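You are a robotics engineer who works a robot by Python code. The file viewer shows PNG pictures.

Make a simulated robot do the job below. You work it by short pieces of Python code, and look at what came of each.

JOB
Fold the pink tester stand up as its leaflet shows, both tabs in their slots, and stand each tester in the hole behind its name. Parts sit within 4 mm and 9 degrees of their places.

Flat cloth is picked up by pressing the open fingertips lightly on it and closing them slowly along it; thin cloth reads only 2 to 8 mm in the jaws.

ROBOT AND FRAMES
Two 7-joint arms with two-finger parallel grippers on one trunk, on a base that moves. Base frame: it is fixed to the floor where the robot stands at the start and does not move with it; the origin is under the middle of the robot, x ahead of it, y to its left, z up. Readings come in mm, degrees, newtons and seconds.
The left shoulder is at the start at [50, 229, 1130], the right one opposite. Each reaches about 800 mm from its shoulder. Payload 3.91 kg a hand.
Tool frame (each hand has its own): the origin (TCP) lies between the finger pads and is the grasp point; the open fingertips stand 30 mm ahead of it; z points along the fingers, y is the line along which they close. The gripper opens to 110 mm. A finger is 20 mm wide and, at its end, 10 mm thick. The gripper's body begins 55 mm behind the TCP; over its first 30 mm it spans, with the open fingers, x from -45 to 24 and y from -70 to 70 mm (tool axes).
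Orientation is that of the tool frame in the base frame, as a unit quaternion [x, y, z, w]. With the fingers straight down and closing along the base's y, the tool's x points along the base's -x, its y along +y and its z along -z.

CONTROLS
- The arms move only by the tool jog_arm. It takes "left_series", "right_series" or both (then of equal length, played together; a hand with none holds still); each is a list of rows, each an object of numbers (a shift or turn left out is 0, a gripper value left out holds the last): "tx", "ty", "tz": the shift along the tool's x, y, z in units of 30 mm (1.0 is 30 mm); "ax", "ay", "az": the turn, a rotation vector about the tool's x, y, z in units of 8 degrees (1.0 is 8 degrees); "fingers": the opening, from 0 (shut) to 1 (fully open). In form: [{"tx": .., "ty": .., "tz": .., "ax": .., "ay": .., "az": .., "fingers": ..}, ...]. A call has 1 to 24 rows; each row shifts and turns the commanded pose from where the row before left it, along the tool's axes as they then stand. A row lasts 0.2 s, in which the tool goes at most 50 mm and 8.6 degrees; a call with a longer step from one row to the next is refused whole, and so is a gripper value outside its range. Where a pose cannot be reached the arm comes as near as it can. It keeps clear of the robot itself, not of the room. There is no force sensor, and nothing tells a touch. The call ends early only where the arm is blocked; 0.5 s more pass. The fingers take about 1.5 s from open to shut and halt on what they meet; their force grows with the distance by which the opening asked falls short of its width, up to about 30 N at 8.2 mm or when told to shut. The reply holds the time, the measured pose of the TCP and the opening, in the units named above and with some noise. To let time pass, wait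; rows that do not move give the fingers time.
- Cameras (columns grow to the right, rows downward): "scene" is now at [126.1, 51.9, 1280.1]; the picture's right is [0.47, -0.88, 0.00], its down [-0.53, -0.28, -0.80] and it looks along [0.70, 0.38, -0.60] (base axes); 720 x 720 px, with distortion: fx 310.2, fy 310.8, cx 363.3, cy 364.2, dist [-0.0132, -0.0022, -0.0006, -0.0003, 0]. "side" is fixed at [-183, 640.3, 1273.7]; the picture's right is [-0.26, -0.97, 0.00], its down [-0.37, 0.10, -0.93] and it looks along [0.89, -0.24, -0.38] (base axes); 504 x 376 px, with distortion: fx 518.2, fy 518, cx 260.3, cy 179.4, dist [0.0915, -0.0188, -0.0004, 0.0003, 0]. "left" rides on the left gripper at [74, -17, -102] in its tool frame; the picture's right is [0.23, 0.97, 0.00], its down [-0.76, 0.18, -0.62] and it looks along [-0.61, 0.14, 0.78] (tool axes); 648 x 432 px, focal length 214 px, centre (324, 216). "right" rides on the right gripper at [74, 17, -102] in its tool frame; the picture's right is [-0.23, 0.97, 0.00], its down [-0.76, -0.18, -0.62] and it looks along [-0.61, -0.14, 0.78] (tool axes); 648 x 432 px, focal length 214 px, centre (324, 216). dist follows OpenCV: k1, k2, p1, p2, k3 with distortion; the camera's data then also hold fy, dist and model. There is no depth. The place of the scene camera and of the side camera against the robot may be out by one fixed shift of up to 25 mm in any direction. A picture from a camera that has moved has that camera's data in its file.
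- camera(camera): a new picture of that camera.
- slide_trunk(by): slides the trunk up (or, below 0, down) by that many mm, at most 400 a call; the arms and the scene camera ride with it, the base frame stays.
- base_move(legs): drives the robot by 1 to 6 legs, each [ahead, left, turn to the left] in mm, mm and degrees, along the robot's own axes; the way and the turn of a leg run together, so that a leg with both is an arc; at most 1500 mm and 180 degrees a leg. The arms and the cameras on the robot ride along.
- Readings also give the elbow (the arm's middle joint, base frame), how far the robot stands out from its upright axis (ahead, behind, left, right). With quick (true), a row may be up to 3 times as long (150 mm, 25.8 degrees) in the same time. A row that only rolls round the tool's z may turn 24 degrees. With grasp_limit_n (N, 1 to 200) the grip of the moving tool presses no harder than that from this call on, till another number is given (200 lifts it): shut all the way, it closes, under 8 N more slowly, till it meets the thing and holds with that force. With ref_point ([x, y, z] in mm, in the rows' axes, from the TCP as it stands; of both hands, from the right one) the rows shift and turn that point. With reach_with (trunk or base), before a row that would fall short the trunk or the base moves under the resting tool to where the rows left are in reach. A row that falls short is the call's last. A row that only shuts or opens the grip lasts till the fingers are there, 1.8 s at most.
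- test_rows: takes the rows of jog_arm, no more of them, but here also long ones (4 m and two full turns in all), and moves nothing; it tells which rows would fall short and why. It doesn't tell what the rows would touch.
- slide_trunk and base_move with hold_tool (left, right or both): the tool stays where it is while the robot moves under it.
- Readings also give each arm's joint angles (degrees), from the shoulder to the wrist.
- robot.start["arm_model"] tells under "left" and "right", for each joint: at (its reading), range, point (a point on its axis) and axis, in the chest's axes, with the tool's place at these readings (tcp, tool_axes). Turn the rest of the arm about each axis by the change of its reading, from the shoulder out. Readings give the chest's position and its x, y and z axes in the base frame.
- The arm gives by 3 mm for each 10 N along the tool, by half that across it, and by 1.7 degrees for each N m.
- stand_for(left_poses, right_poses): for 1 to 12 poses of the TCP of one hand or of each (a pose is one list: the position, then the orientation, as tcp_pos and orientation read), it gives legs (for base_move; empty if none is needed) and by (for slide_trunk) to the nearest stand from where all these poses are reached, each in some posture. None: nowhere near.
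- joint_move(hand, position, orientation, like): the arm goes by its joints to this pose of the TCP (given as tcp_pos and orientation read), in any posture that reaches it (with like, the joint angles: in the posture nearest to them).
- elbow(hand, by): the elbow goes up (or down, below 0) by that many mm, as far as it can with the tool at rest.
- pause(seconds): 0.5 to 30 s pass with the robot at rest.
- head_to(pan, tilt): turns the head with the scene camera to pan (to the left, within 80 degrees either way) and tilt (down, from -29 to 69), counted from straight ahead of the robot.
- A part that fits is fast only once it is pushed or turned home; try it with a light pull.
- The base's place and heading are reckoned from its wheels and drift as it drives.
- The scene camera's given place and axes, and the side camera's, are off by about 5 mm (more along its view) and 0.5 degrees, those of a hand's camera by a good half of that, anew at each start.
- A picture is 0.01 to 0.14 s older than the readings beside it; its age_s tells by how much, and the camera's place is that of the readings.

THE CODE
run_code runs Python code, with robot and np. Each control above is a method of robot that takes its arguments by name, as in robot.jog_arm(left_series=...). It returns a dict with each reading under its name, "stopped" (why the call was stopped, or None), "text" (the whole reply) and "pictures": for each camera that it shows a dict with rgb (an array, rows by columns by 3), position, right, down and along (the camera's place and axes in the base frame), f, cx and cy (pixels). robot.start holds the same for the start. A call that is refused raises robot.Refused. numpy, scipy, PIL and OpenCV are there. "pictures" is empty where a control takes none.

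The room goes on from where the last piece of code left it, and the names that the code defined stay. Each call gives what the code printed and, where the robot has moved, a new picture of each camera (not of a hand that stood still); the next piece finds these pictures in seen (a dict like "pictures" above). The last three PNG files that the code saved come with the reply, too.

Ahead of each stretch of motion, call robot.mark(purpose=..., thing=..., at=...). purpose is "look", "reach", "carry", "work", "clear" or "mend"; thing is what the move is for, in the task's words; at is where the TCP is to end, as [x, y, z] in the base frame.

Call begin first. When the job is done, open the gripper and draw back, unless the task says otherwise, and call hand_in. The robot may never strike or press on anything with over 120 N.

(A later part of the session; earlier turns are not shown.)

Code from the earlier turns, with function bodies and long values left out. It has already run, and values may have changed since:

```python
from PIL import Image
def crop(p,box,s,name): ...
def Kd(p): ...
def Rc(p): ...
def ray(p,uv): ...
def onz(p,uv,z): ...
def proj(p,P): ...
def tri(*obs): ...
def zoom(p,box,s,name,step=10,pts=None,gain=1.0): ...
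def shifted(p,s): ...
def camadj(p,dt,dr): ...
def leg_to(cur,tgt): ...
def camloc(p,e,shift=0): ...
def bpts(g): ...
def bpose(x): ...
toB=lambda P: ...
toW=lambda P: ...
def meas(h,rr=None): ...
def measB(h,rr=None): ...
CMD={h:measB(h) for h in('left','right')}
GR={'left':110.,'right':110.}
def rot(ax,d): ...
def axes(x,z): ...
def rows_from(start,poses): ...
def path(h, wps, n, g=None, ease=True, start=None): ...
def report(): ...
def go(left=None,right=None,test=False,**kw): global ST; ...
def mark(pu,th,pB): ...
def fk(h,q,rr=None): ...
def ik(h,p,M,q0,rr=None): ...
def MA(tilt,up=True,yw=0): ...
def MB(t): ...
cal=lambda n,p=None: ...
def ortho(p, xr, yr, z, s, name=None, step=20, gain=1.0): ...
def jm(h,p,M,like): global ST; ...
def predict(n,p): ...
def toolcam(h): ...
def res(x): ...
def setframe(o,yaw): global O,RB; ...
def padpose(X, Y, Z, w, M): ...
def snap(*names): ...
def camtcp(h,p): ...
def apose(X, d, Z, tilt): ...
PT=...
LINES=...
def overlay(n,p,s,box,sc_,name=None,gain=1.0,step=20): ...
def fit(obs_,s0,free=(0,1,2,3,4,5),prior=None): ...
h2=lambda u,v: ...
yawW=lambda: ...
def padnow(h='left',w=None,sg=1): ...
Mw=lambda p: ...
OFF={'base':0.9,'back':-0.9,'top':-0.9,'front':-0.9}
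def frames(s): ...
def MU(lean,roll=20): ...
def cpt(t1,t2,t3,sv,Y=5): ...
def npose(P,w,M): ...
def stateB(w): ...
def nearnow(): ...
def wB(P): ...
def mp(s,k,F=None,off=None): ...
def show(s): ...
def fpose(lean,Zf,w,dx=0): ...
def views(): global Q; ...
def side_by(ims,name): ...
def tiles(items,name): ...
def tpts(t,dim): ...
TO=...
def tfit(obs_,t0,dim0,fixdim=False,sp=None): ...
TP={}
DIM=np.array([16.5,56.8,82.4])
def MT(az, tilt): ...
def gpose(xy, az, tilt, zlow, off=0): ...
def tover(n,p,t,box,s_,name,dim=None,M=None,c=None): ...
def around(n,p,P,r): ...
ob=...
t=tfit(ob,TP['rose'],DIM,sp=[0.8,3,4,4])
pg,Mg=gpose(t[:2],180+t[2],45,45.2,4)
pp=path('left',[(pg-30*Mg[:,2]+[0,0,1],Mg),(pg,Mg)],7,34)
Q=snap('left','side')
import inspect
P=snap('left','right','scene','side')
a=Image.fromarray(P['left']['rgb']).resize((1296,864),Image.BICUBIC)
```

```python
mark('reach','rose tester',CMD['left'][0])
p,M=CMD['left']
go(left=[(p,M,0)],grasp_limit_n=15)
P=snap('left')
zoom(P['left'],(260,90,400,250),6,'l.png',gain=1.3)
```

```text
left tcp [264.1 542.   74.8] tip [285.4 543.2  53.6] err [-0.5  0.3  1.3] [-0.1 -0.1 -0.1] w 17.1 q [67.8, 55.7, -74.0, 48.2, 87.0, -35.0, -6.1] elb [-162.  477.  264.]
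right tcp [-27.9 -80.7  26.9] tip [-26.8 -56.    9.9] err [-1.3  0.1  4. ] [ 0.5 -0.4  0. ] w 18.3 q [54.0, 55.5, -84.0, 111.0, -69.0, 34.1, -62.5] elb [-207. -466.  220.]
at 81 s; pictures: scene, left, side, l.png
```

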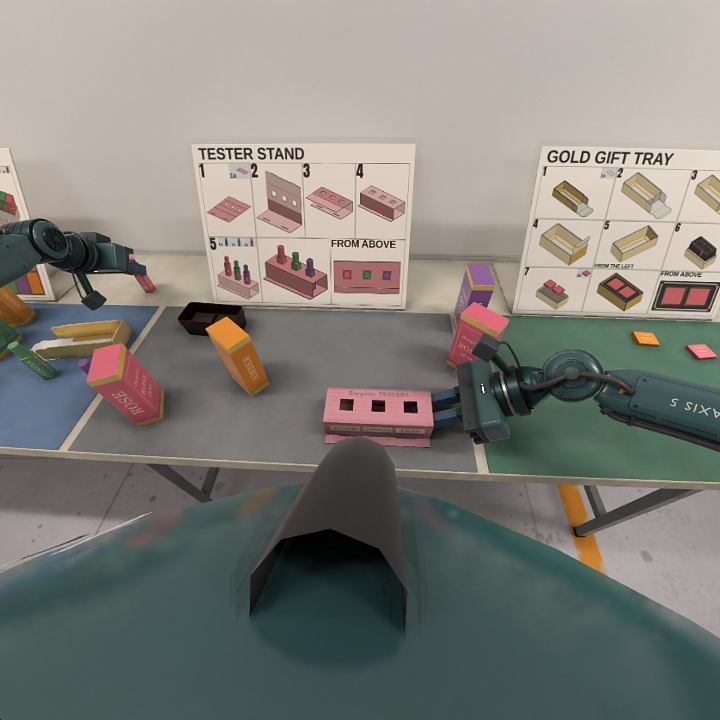

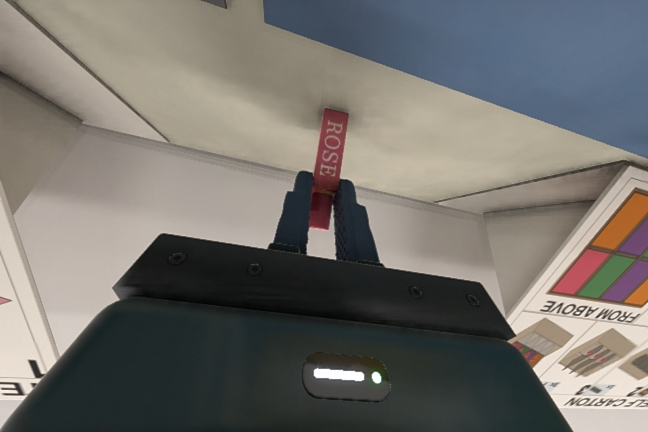

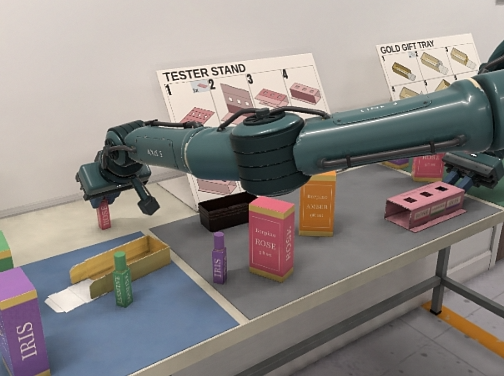

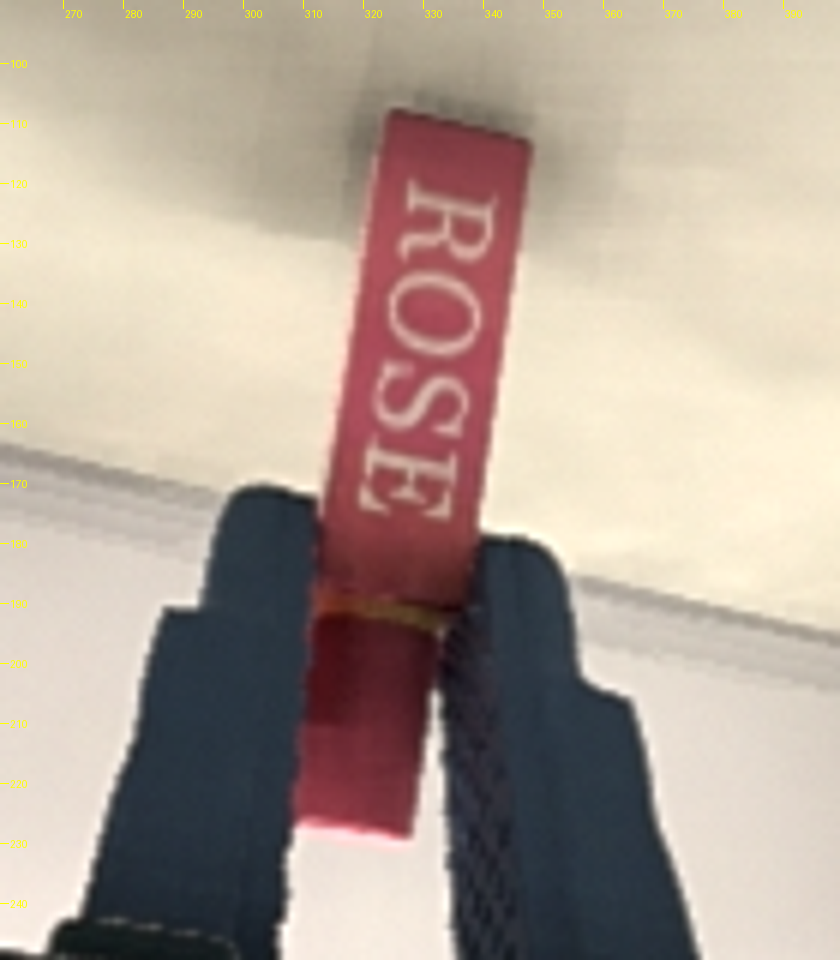

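```python
Pg_rose=P['left']; CMDg=(CMD['left'][0].copy(),CMD['left'][1].copy())
pp,Mp=gpose([-31.5,48.5],180.6,45,46.8,4);print(pp)
hov=pp+[0,0,60]
for variant in (0,1):
    if variant==0:
        wps=[([255,540,115],MT(183.5,45)),([165,450,215],MT(183,45)),([40,260,232],MT(182,45)),([-40,90,200],MT(180.6,45)),(hov,Mp)]
    else:
        wps=[([255,540,115],MT(183.5,45)),([165,450,215],MT(175,42)),([40,260,232],MT(160,38)),([-40,90,200],MT(165,40)),(hov,Mp)]
    rows=path('left',wps,22)
    print(max(np.linalg.norm(a[0]-b[0]) for a,b in zip(rows,rows[1:])))
    go(left=rows+[(pp+[0,0,30],Mp,None),(pp,Mp,None)],test=True)
```

```text
[-48.71  48.32  75.08]
40.66662248430999
left hand would fall short: row 15, 16, 17 (row 15: joint 4 at its end (1 is at the shoulder); short by 7.0 mm and 0.0 degrees; another posture of the arm reaches the last pose; with reach_with the robot looks for a place from which the rows are in reach)
42.210680389650015
left hand would fall short: row 16, 17, 19 (row 16: joint 4 at its end (1 is at the shoulder); short by 10.0 mm and 0.0 degrees; another posture of the arm reaches the last pose; with reach_with the robot looks for a place from which the rows are in reach)
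at 81 s; pictures: scene, side
```

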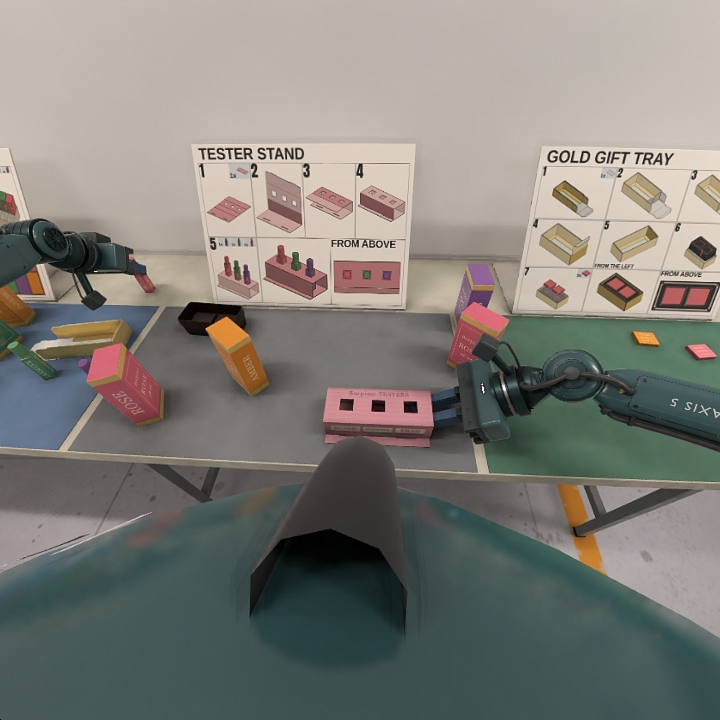

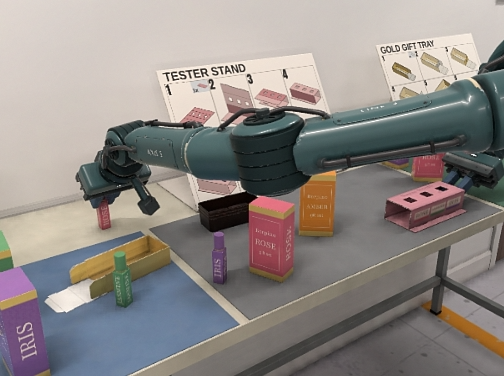

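```python
for variant in (0,1):
    if variant==0:
        wps=[([255,540,115],MT(183.5,45)),([175,450,212],MT(183,45)),([115,250,225],MT(182,45)),([40,90,180],MT(180.6,45)),(hov,Mp)]
    else:
        wps=[([255,540,115],MT(183.5,45)),([175,450,212],MT(183,40)),([95,250,225],MT(182,30)),([10,90,185],MT(180.6,35)),(hov,Mp)]
    rows=path('left',wps,22)
    print(max(np.linalg.norm(a[0]-b[0]) for a,b in zip(rows,rows[1:])))
    go(left=rows+[(pp+[0,0,30],Mp,None),(pp,Mp,None)],test=True)
    if variant==0: rows0=rows
print([r[0].round() for r in rows0])
```

```text
41.365526744584734
every row is in reach
40.37517536766374
every row is in reach
[array([261., 541.,  94.]), array([255., 540., 115.]), array([245., 535., 136.]), array([230., 522., 159.]), array([211., 502., 182.]), array([192., 477., 201.]), array([175., 450., 212.]), array([163., 421., 216.]), array([152., 386., 219.]), array([142., 347., 222.]), array([132., 307., 224.]), array([121., 268., 225.]), array([109., 232., 224.]), array([ 96., 195., 219.]), array([ 82., 159., 209.]), array([ 67., 127., 198.]), array([ 51., 102., 187.]), array([ 34.,  84., 176.]), array([ 13.,  71., 166.]), array([ -9.,  60., 155.]), array([-30.,  53., 144.]), array([-49.,  48., 135.])]
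at 81 s; pictures: scene, side
```

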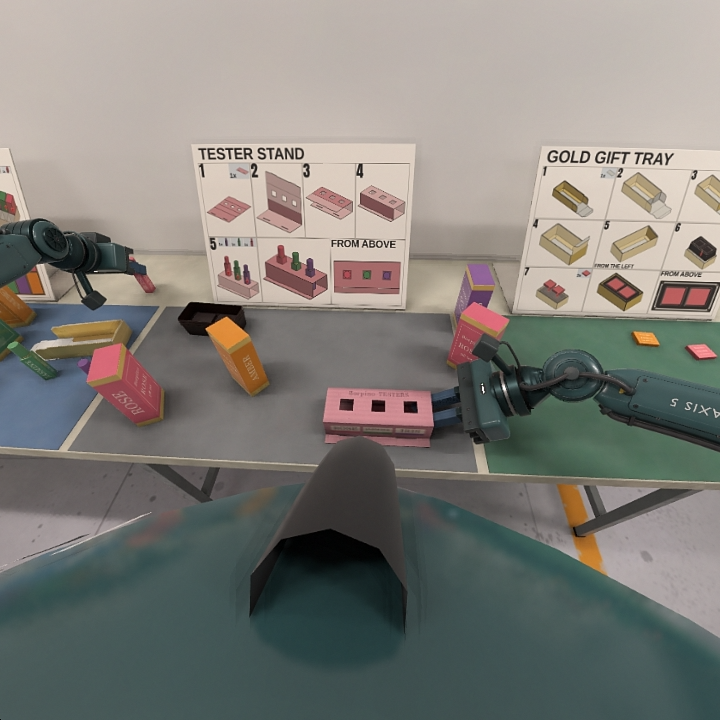

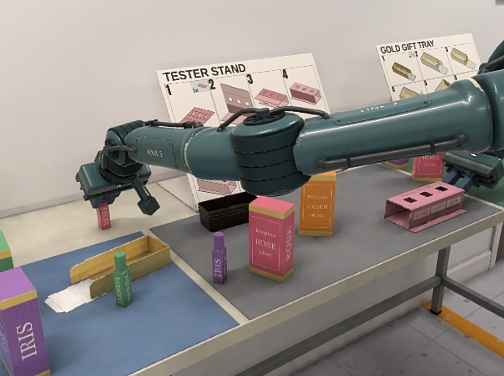

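```python
mark('carry','rose tester',pp)
go(left=rows0)
P=snap('left','right','scene','side')
Image.fromarray(P['left']['rgb']).resize((1296,864),Image.BICUBIC).save('l.png')
Image.fromarray(P['right']['rgb']).resize((1296,864),Image.BICUBIC).save('r.png')
```

```text
left tcp [-48.5  49.5 135.4] tip [-27.4  49.7 114.1] err [0.2 1.2 0.3] [0.  0.1 0.1] w 17.2 q [80.8, 19.9, -97.7, 137.6, 35.7, -110.4, 113.4] elb [-52. 317. 280.]
right tcp [-27.9 -80.7  26.9] tip [-26.8 -56.    9.9] err [-1.3  0.1  4. ] [ 0.5 -0.4  0. ] w 18.3 q [54.0, 55.5, -84.0, 111.1, -69.0, 34.1, -62.5] elb [-209. -471.  218.]
at 86 s; pictures: scene, left, side, l.png, r.png
```

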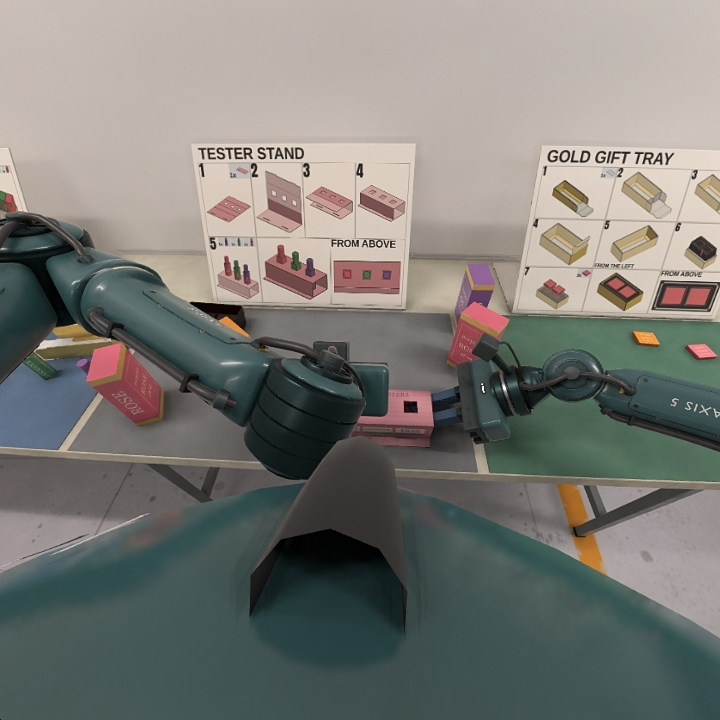

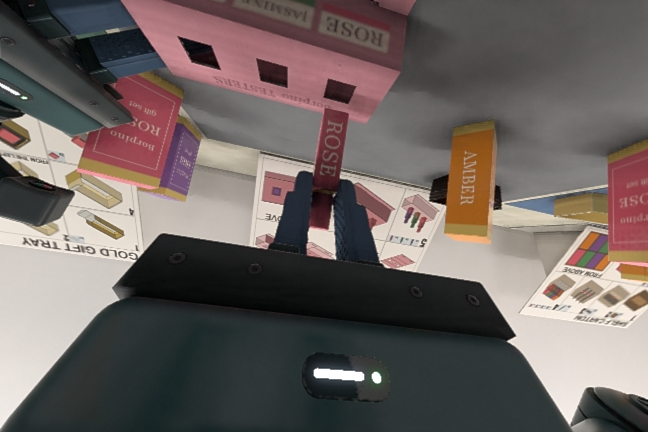

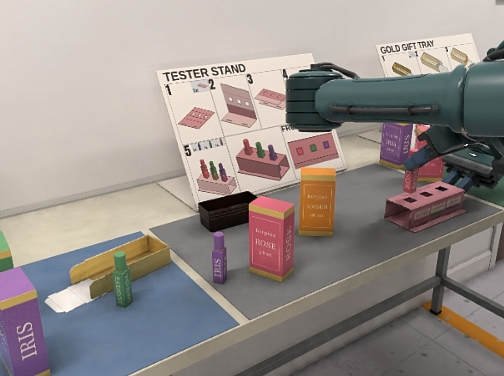

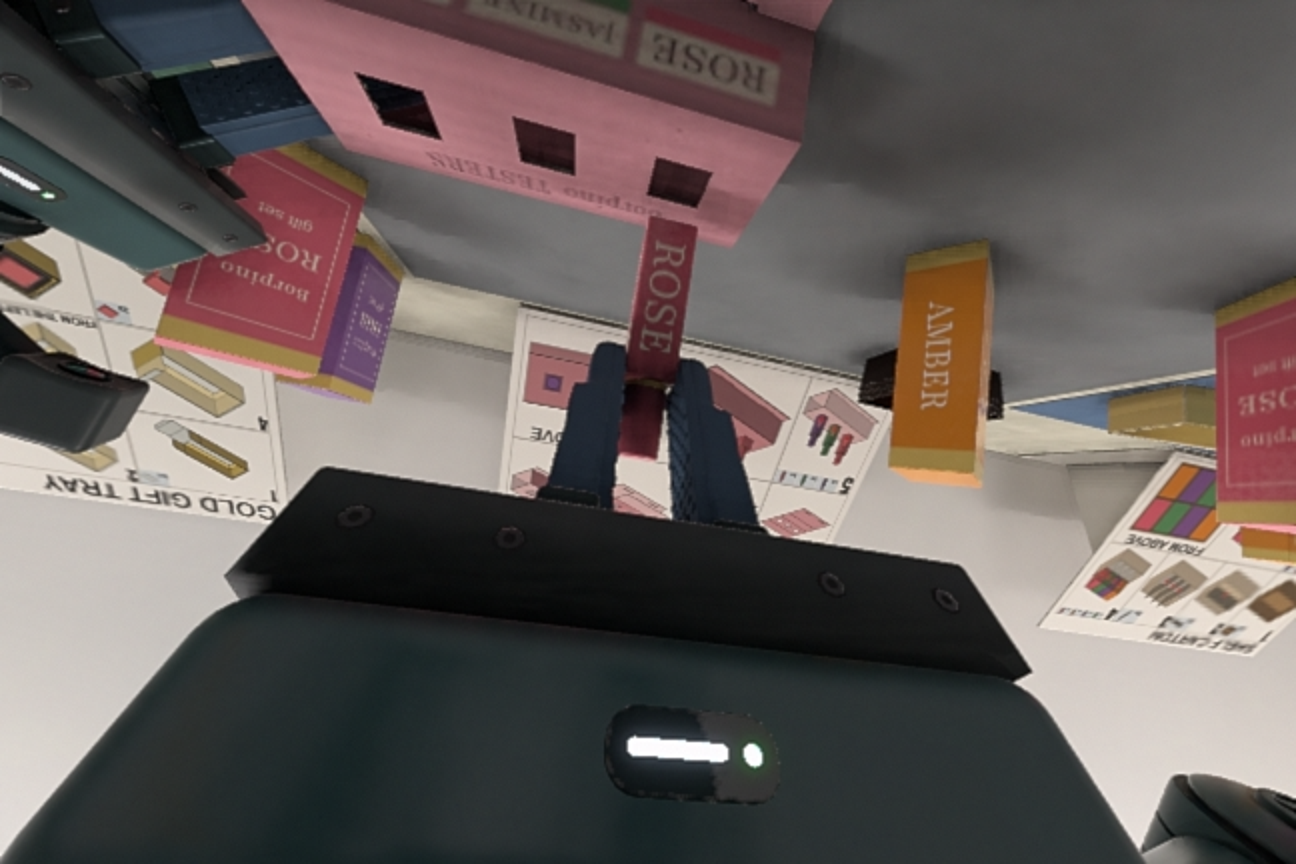

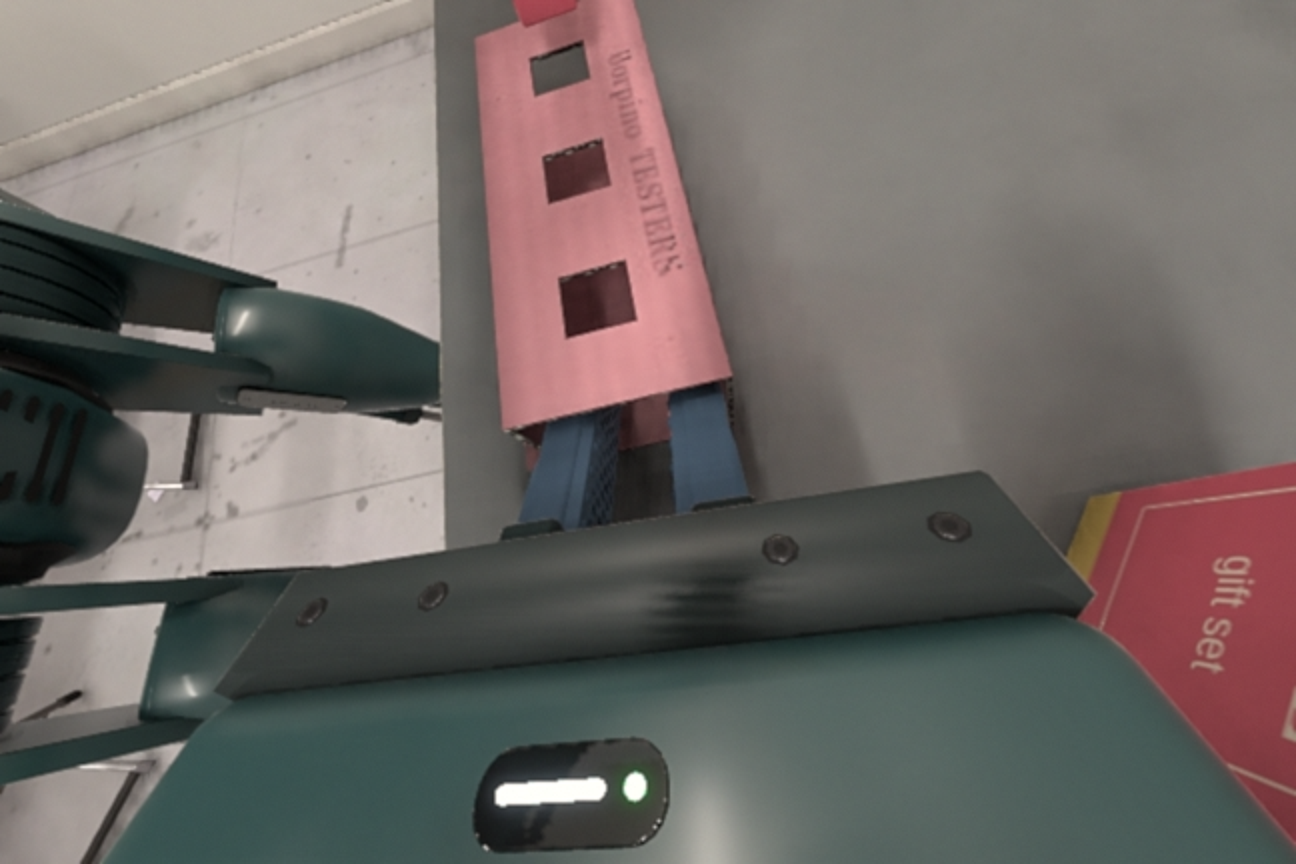

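```python
s_now=[-1.4,0.7,0.6,91,90,91]
zoom(P['left'],(305,65,375,125),14,'l.png',step=5,gain=1.5)
zoom(P['right'],(245,0,315,60),14,'r.png',step=5,gain=1.1)
overlay('left',P['left'],np.r_[s_now,0,0,0],(110,0,430,140),4,'o.png',gain=1.4)
```

```text
at 86 s; pictures: l.png, r.png, o.png
```

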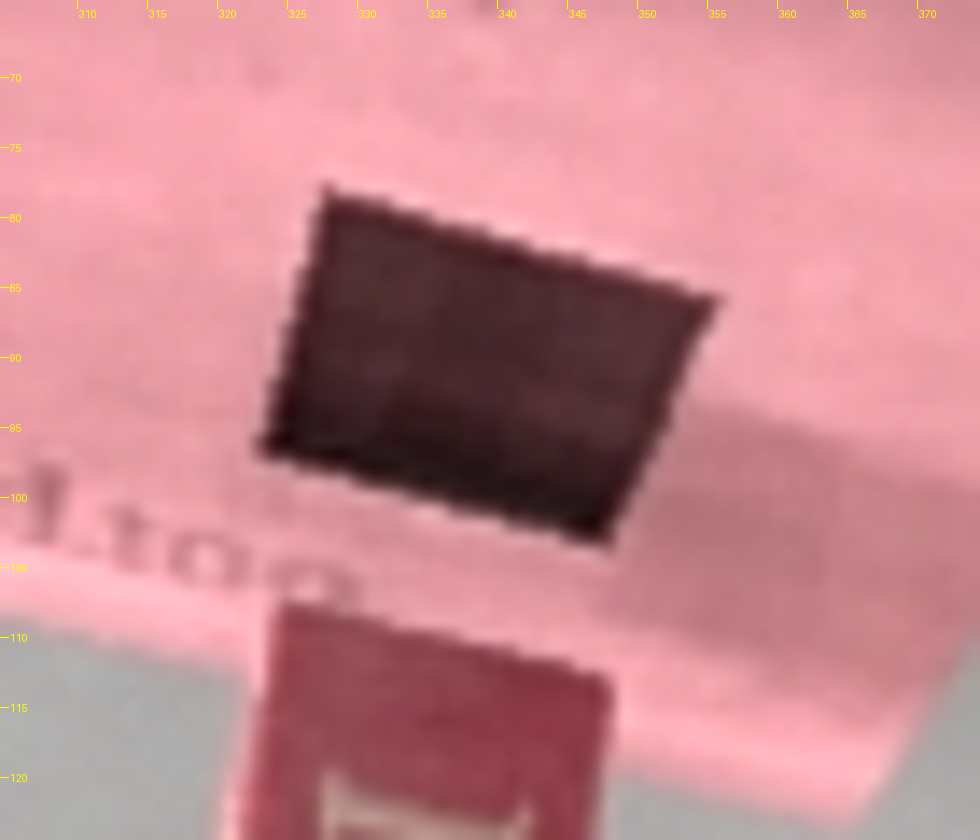

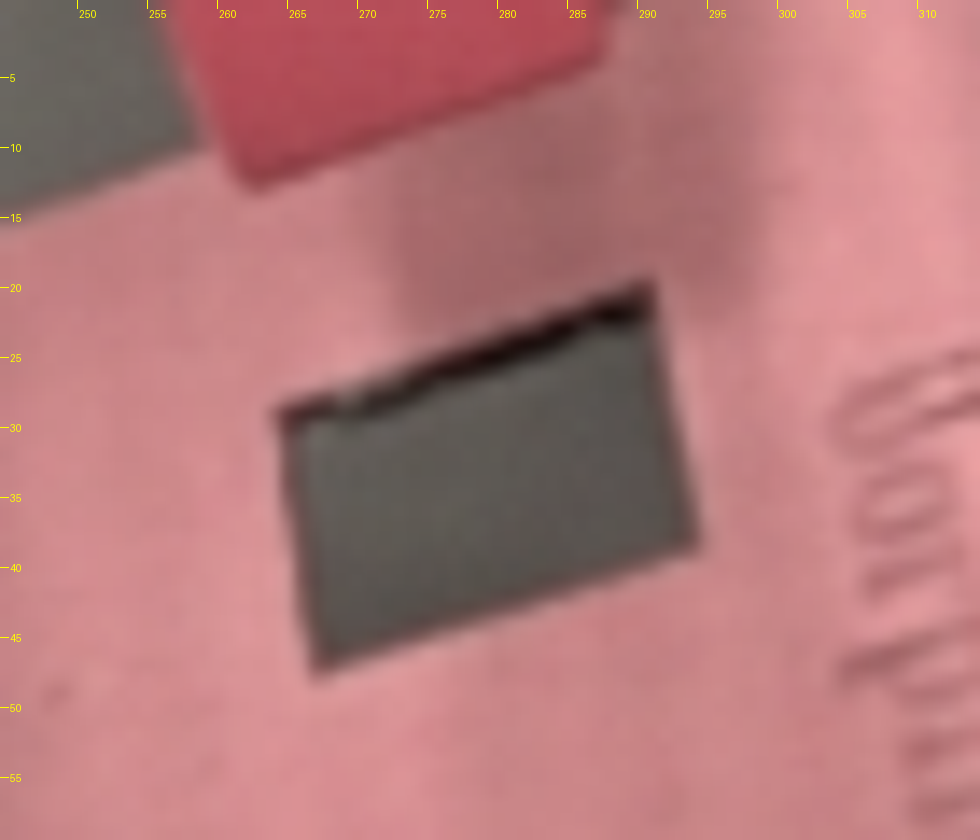

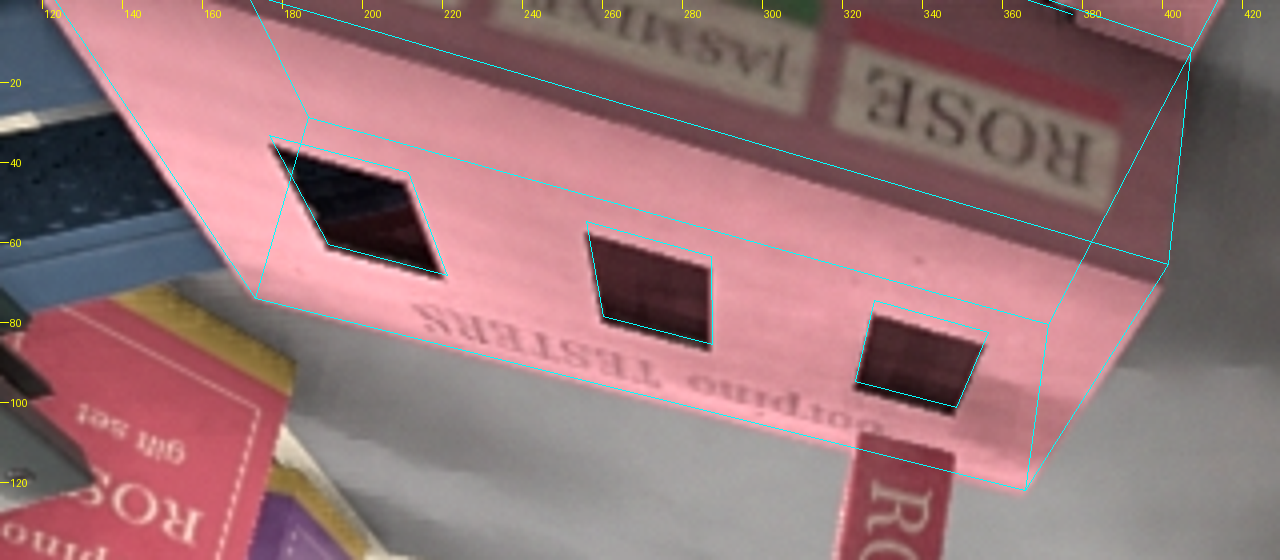

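```python
print(PT); print(OFF); print(LINES)
zoom(P['left'],(330,0,430,80),10,'l.png',step=5,gain=1.6)
zoom(P['side'],(375,160,485,240),10,'s.png',step=5,gain=1.2)
zoom(P['right'],(230,160,380,250),8,'r.png',step=10,gain=1.3)
```

```text
{'NL': ('base', -73.8, 79.8), 'NR': ('base', -73.8, -79.8), 'c1L': ('base', 0, 79.8), 'c1R': ('base', 0, -79.8), 'c2L': ('top', 0, 79.8), 'c2R': ('top', 0, -79.8), 'c3L': ('front', 0, 79.8), 'c3R': ('front', 0, -79.8), 'FL': ('front', 40.3, 79.8), 'FR': ('front', 40.3, -79.8), 'slotL_l': ('base', -59.9, 59.8), 'slotL_r': ('base', -59.9, 28), 'slotR_l': ('base', -59.9, -28), 'slotR_r': ('base', -59.9, -59.8), 'tabL_l': ('front', 42.2, 57.5), 'tabL_r': ('front', 42.2, 31), 'tabR_l': ('front', 42.2, -31), 'tabR_r': ('front', 42.2, -57.5), 'h1nl': ('top', 20.009999999999998, 57.94), 'h1nr': ('top', 20.009999999999998, 37.66), 'h1fl': ('top', 40.29, 57.94), 'h1fr': ('top', 40.29, 37.66), 'h2nl': ('top', 20.009999999999998, 10.14), 'h2nr': ('top', 20.009999999999998, -10.14), 'h2fl': ('top', 40.29, 10.14), 'h2fr': ('top', 40.29, -10.14), 'h3nl': ('top', 20.009999999999998, -37.66), 'h3nr': ('top', 20.009999999999998, -57.94), 'h3fl': ('top', 40.29, -37.66), 'h3fr': ('top', 40.29, -57.94)}
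{'base': 0.9, 'back': -0.9, 'top': -0.9, 'front': -0.9}
[('NL', 'NR'), ('NL', 'c1L'), ('NR', 'c1R'), ('c1L', 'c1R'), ('c1L', 'c2L'), ('c1R', 'c2R'), ('c2L', 'c2R'), ('c2L', 'c3L'), ('c2R', 'c3R'), ('c3L', 'c3R'), ('c3L', 'FL'), ('c3R', 'FR'), ('FL', 'FR'), ('slotL_l', 'slotL_r'), ('slotR_l', 'slotR_r'), ('tabL_l', 'tabL_r'), ('tabR_l', 'tabR_r'), ('h1nl', 'h1nr'), ('h1nr', 'h1fr'), ('h1fr', 'h1fl'), ('h1fl', 'h1nl'), ('h2nl', 'h2nr'), ('h2nr', 'h2fr'), ('h2fr', 'h2fl'), ('h2fl', 'h2nl'), ('h3nl', 'h3nr'), ('h3nr', 'h3fr'), ('h3fr', 'h3fl'), ('h3fl', 'h3nl')]
at 86 s; pictures: l.png, s.png, r.png
```

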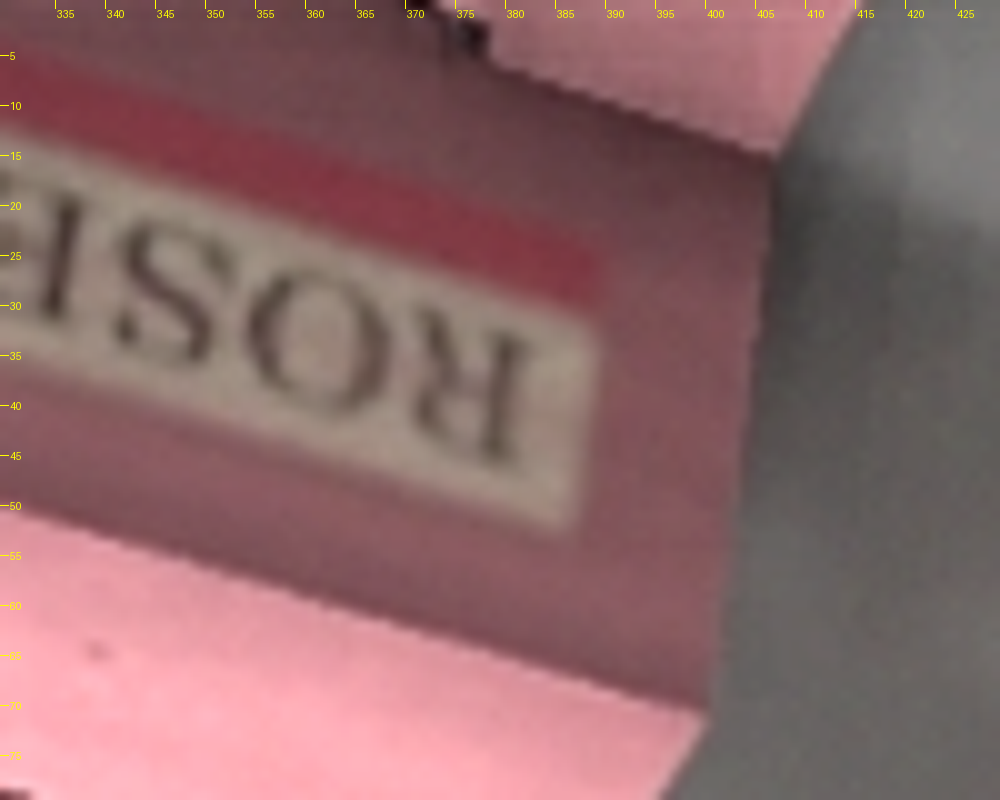

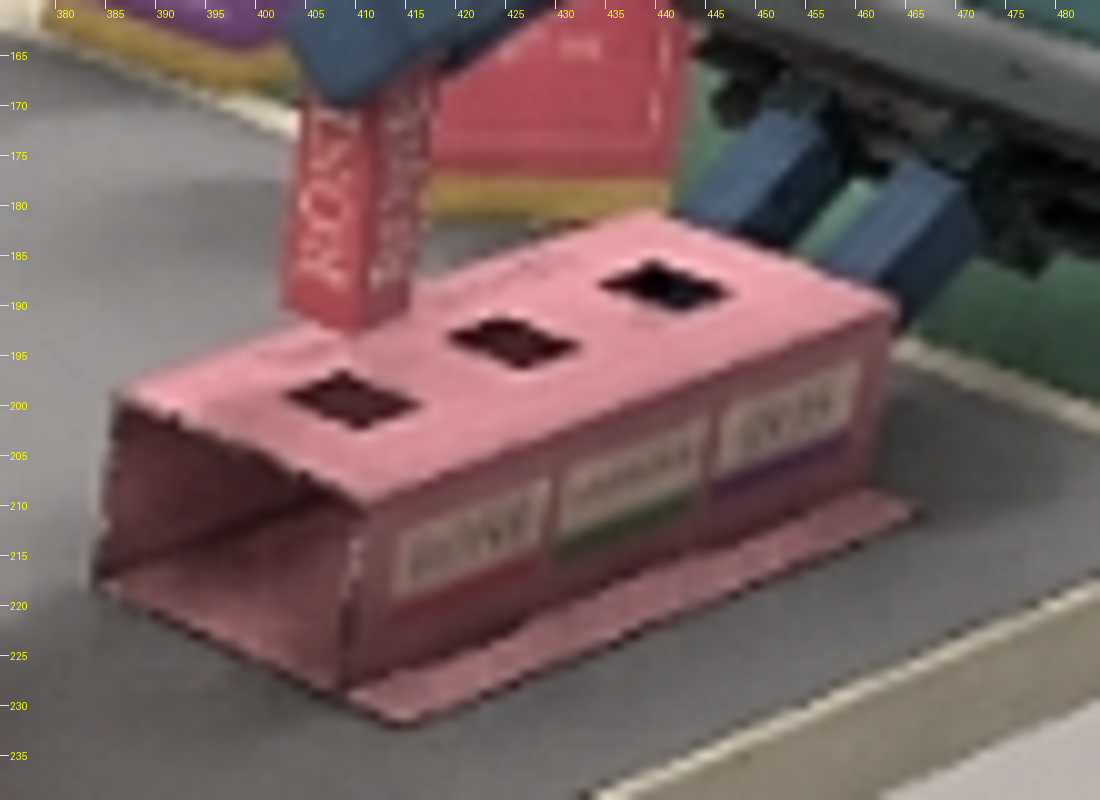

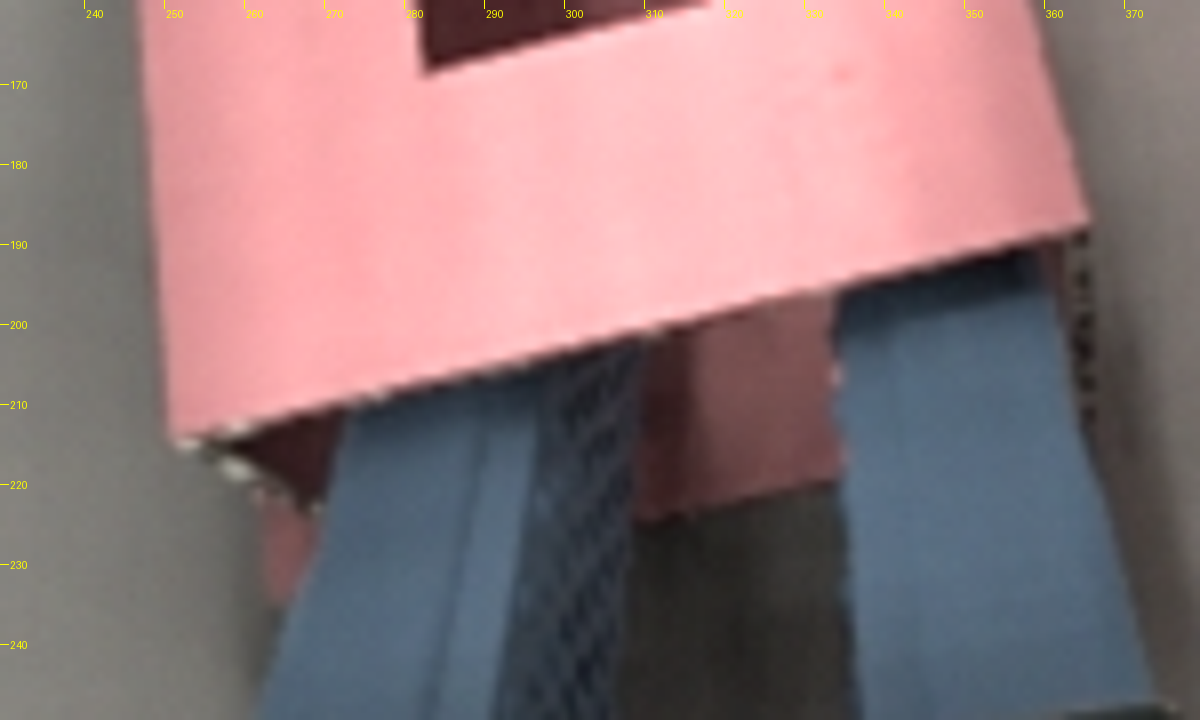

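```python
qL=cal('left',P['left']);qR=cal('right',P['right'])
HL={'fr':(327.5,77.8),'fl':(356,85.8),'nl':(348,103.5),'nr':(322.8,97)}
HR={'fl':(264,28.7),'nl':(291,19.3),'nr':(294.5,38.7),'fr':(267,48)}
Hs={}
for k in HL:
    X,r=tri((qL,HL[k]),(qR,HR[k]));Hs[k]=toB(X);print(k,toB(X).round(1),r, toB(onz(qL,HL[k],843)).round(1),toB(onz(qR,HR[k],843)).round(1))
print('centre',np.mean(list(Hs.values()),0))
X,r=tri((qL,(324.2,107.3)),(qR,(262,13.3)));T=toB(X);print('tester fr',T.round(1),r)
z=X[2]
print(toB(onz(qL,(324.2,107.3),z)),toB(onz(qL,(348.2,112.6),z)),toB(onz(qR,(262,13.3),z)),toB(onz(qR,(288,4),z)))
for z in (861.6,):print(toB(onz(qL,(324.2,107.3),z)),toB(onz(qL,(348.2,112.6),z)),toB(onz(qR,(262,13.3),z)),toB(onz(qR,(288,4),z)))
```

```text
fr [-41.3  37.7  42.7] [0.7, 0.7] [-40.7  38.   43. ] [-41.4  36.1  43. ]
fl [-41.7  58.1  42.8] [0.9, 0.9] [-40.7  58.6  43. ] [-41.9  56.   43. ]
nl [-21.5  58.2  42.7] [0.8, 0.8] [-20.6  58.6  43. ] [-21.7  56.2  43. ]
nr [-21.5  37.7  42.9] [0.8, 0.8] [-20.4  38.1  43. ] [-21.8  36.3  43. ]
centre [-31.49  47.91  42.79]
tester fr [-36.1  39.2  60.8] [0.8, 0.8]
[-34.79  39.62  60.83] [-35.8   57.    60.83] [-36.32  37.55  60.83] [-19.89  37.71  60.83]
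[-35.94  39.54  61.6 ] [-36.94  56.78  61.6 ] [-36.08  36.01  61.6 ] [-19.8   36.16  61.6 ]
at 86 s; pictures: none, as the robot has not moved
```

```python
pp=pp+[-3.6,0.1,0]
mark('carry','rose tester',pp)
go(left=path('left',[(pp+[0,0,45],Mp)],3))
P=snap('left','right')
zoom(P['left'],(300,80,370,140),14,'l.png',step=5,gain=1.5)
zoom(P['right'],(245,0,315,60),14,'r.png',step=5,gain=1.1)
```

```text
left tcp [-51.9  48.3 121.4] tip [-30.7  48.5 100.1] err [ 0.4 -0.1  1.3] [0.  0.1 0.1] w 17.2 q [84.6, 18.5, -104.0, 137.4, 36.3, -107.1, 118.9] elb [-46. 311. 294.]
right tcp [-28.  -80.8  26.9] tip [-26.9 -56.1   9.9] err [-1.3 -0.   4. ] [ 0.5 -0.4  0. ] w 18.3 q [54.1, 55.6, -84.0, 111.2, -69.0, 34.2, -62.3] elb [-209. -471.  218.]
at 87 s; pictures: scene, left, side, l.png, r.png
```

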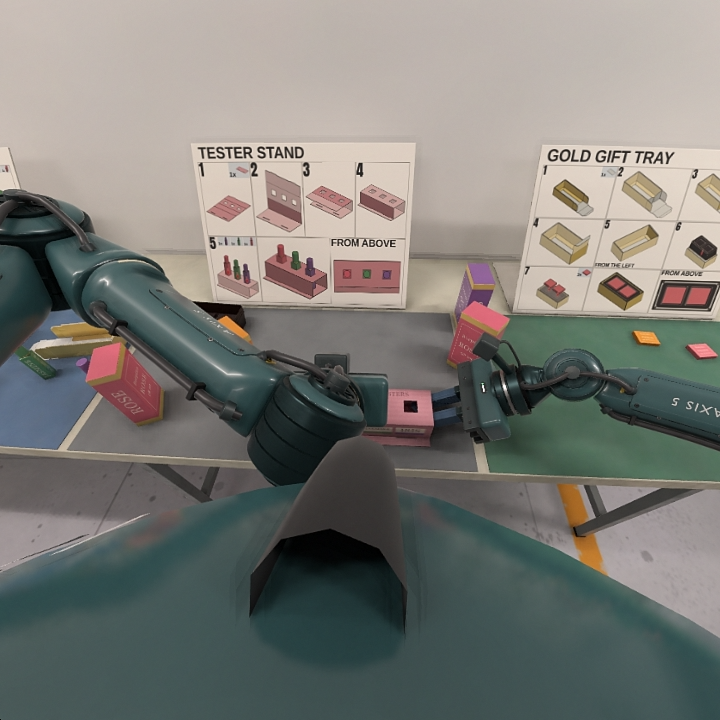

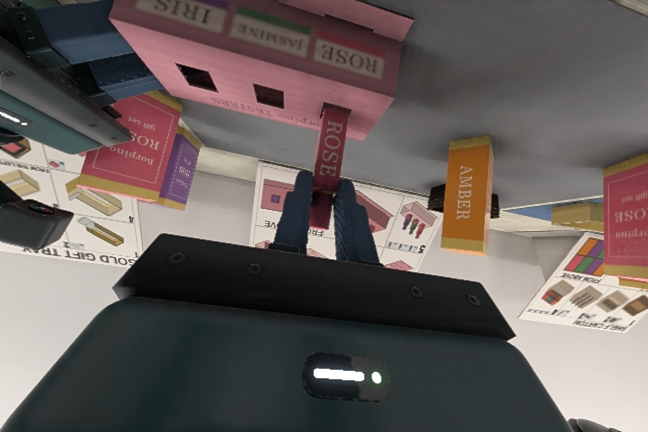

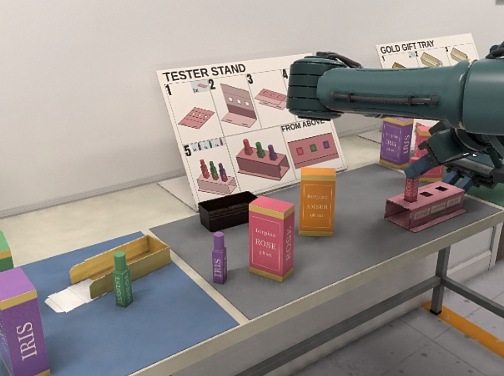

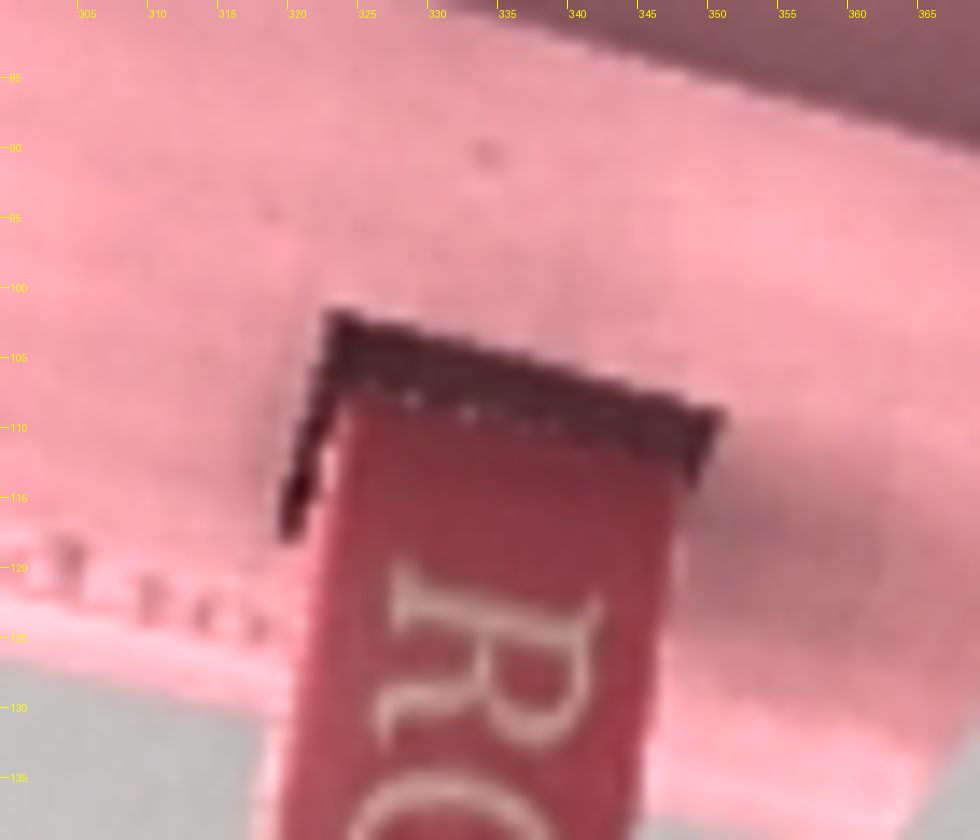

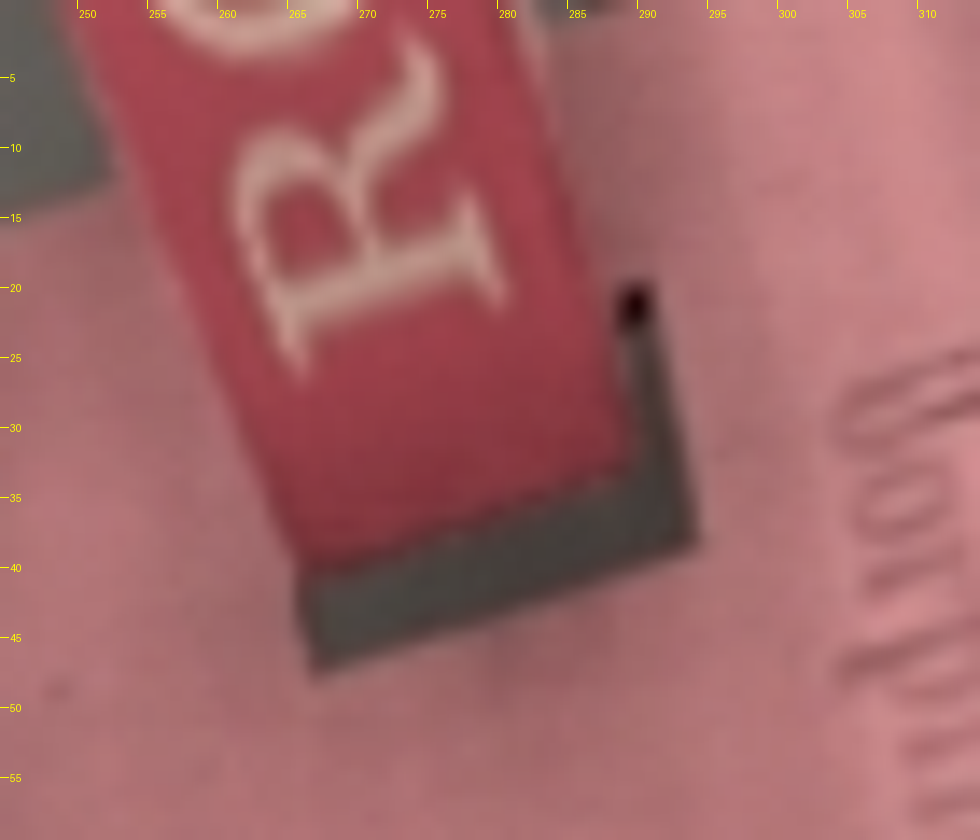

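```python
qL=cal('left',P['left']);qR=cal('right',P['right'])
X,r=tri((qL,(324.2,107.3)),(qR,(266,41)));print(toB(X),r)
X2,r=tri((qL,(323,101.5)),(qR,(267,48)));print(toB(X2),r)
dz=X[2]-X2[2];print(dz)
for z in (845.5,846.5):
    print('L',toB(onz(qL,(324.2,107.3),z)).round(1),toB(onz(qL,(348.2,112.6),z)).round(1),'hole',toB(onz(qL,(323,101.5),843)).round(1),toB(onz(qL,(351.3,108.7),843)).round(1))
    print('R',toB(onz(qR,(266,41),z)).round(1),toB(onz(qR,(289.8,32.8),z)).round(1),'hole',toB(onz(qR,(267,48),843)).round(1),toB(onz(qR,(294.5,38.7),843)).round(1))
```

```text
[-40.46  38.93  46.11] [0.7, 0.7]
[-41.39  37.37  42.8 ] [0.6, 0.6]
3.3028620034531286
L [-38.5  39.4  45.5] [-39.6  56.7  45.5] hole [-40.7  37.7  43. ] [-41.   58.2  43. ]
R [-40.8  38.8  45.5] [-24.   39.   45.5] hole [-41.5  36.   43. ] [-21.9  36.2  43. ]
L [-40.   39.3  46.5] [-41.1  56.4  46.5] hole [-40.7  37.7  43. ] [-41.   58.2  43. ]
R [-40.5  37.1  46.5] [-23.8  37.3  46.5] hole [-41.5  36.   43. ] [-21.9  36.2  43. ]
at 87 s; pictures: none, as the robot has not moved
```

```python
pp=pp+[0.5,0,0.3]
mark('carry','rose tester',pp)
go(left=[(pp+[0,0,z],Mp,None) for z in (41,35,26,16,8,3,0)])
P=snap('left','right','side')
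zoom(P['left'],(200,70,440,250),5,'l.png',step=10,gain=1.5)
zoom(P['side'],(375,150,485,240),9,'s.png',step=5,gain=1.2)
zoom(P['right'],(225,0,345,100),9,'r.png',step=5,gain=1.1)
```

```text
left tcp [-50.8  48.9  76.6] tip [-29.5  49.1  55.4] err [1.  0.5 1.2] [-0.1 -0.1  0. ] w 17.2 q [80.4, 17.9, -110.9, 133.9, 28.3, -104.1, 120.7] elb [-48. 307. 273.]
right tcp [-27.9 -80.7  26.9] tip [-26.8 -56.    9.9] err [-1.3  0.1  4. ] [ 0.5 -0.4  0. ] w 18.2 q [54.0, 55.5, -84.0, 111.1, -69.0, 34.1, -62.5] elb [-210. -467.  221.]
at 88 s; pictures: scene, left, side, l.png, s.png, r.png
```

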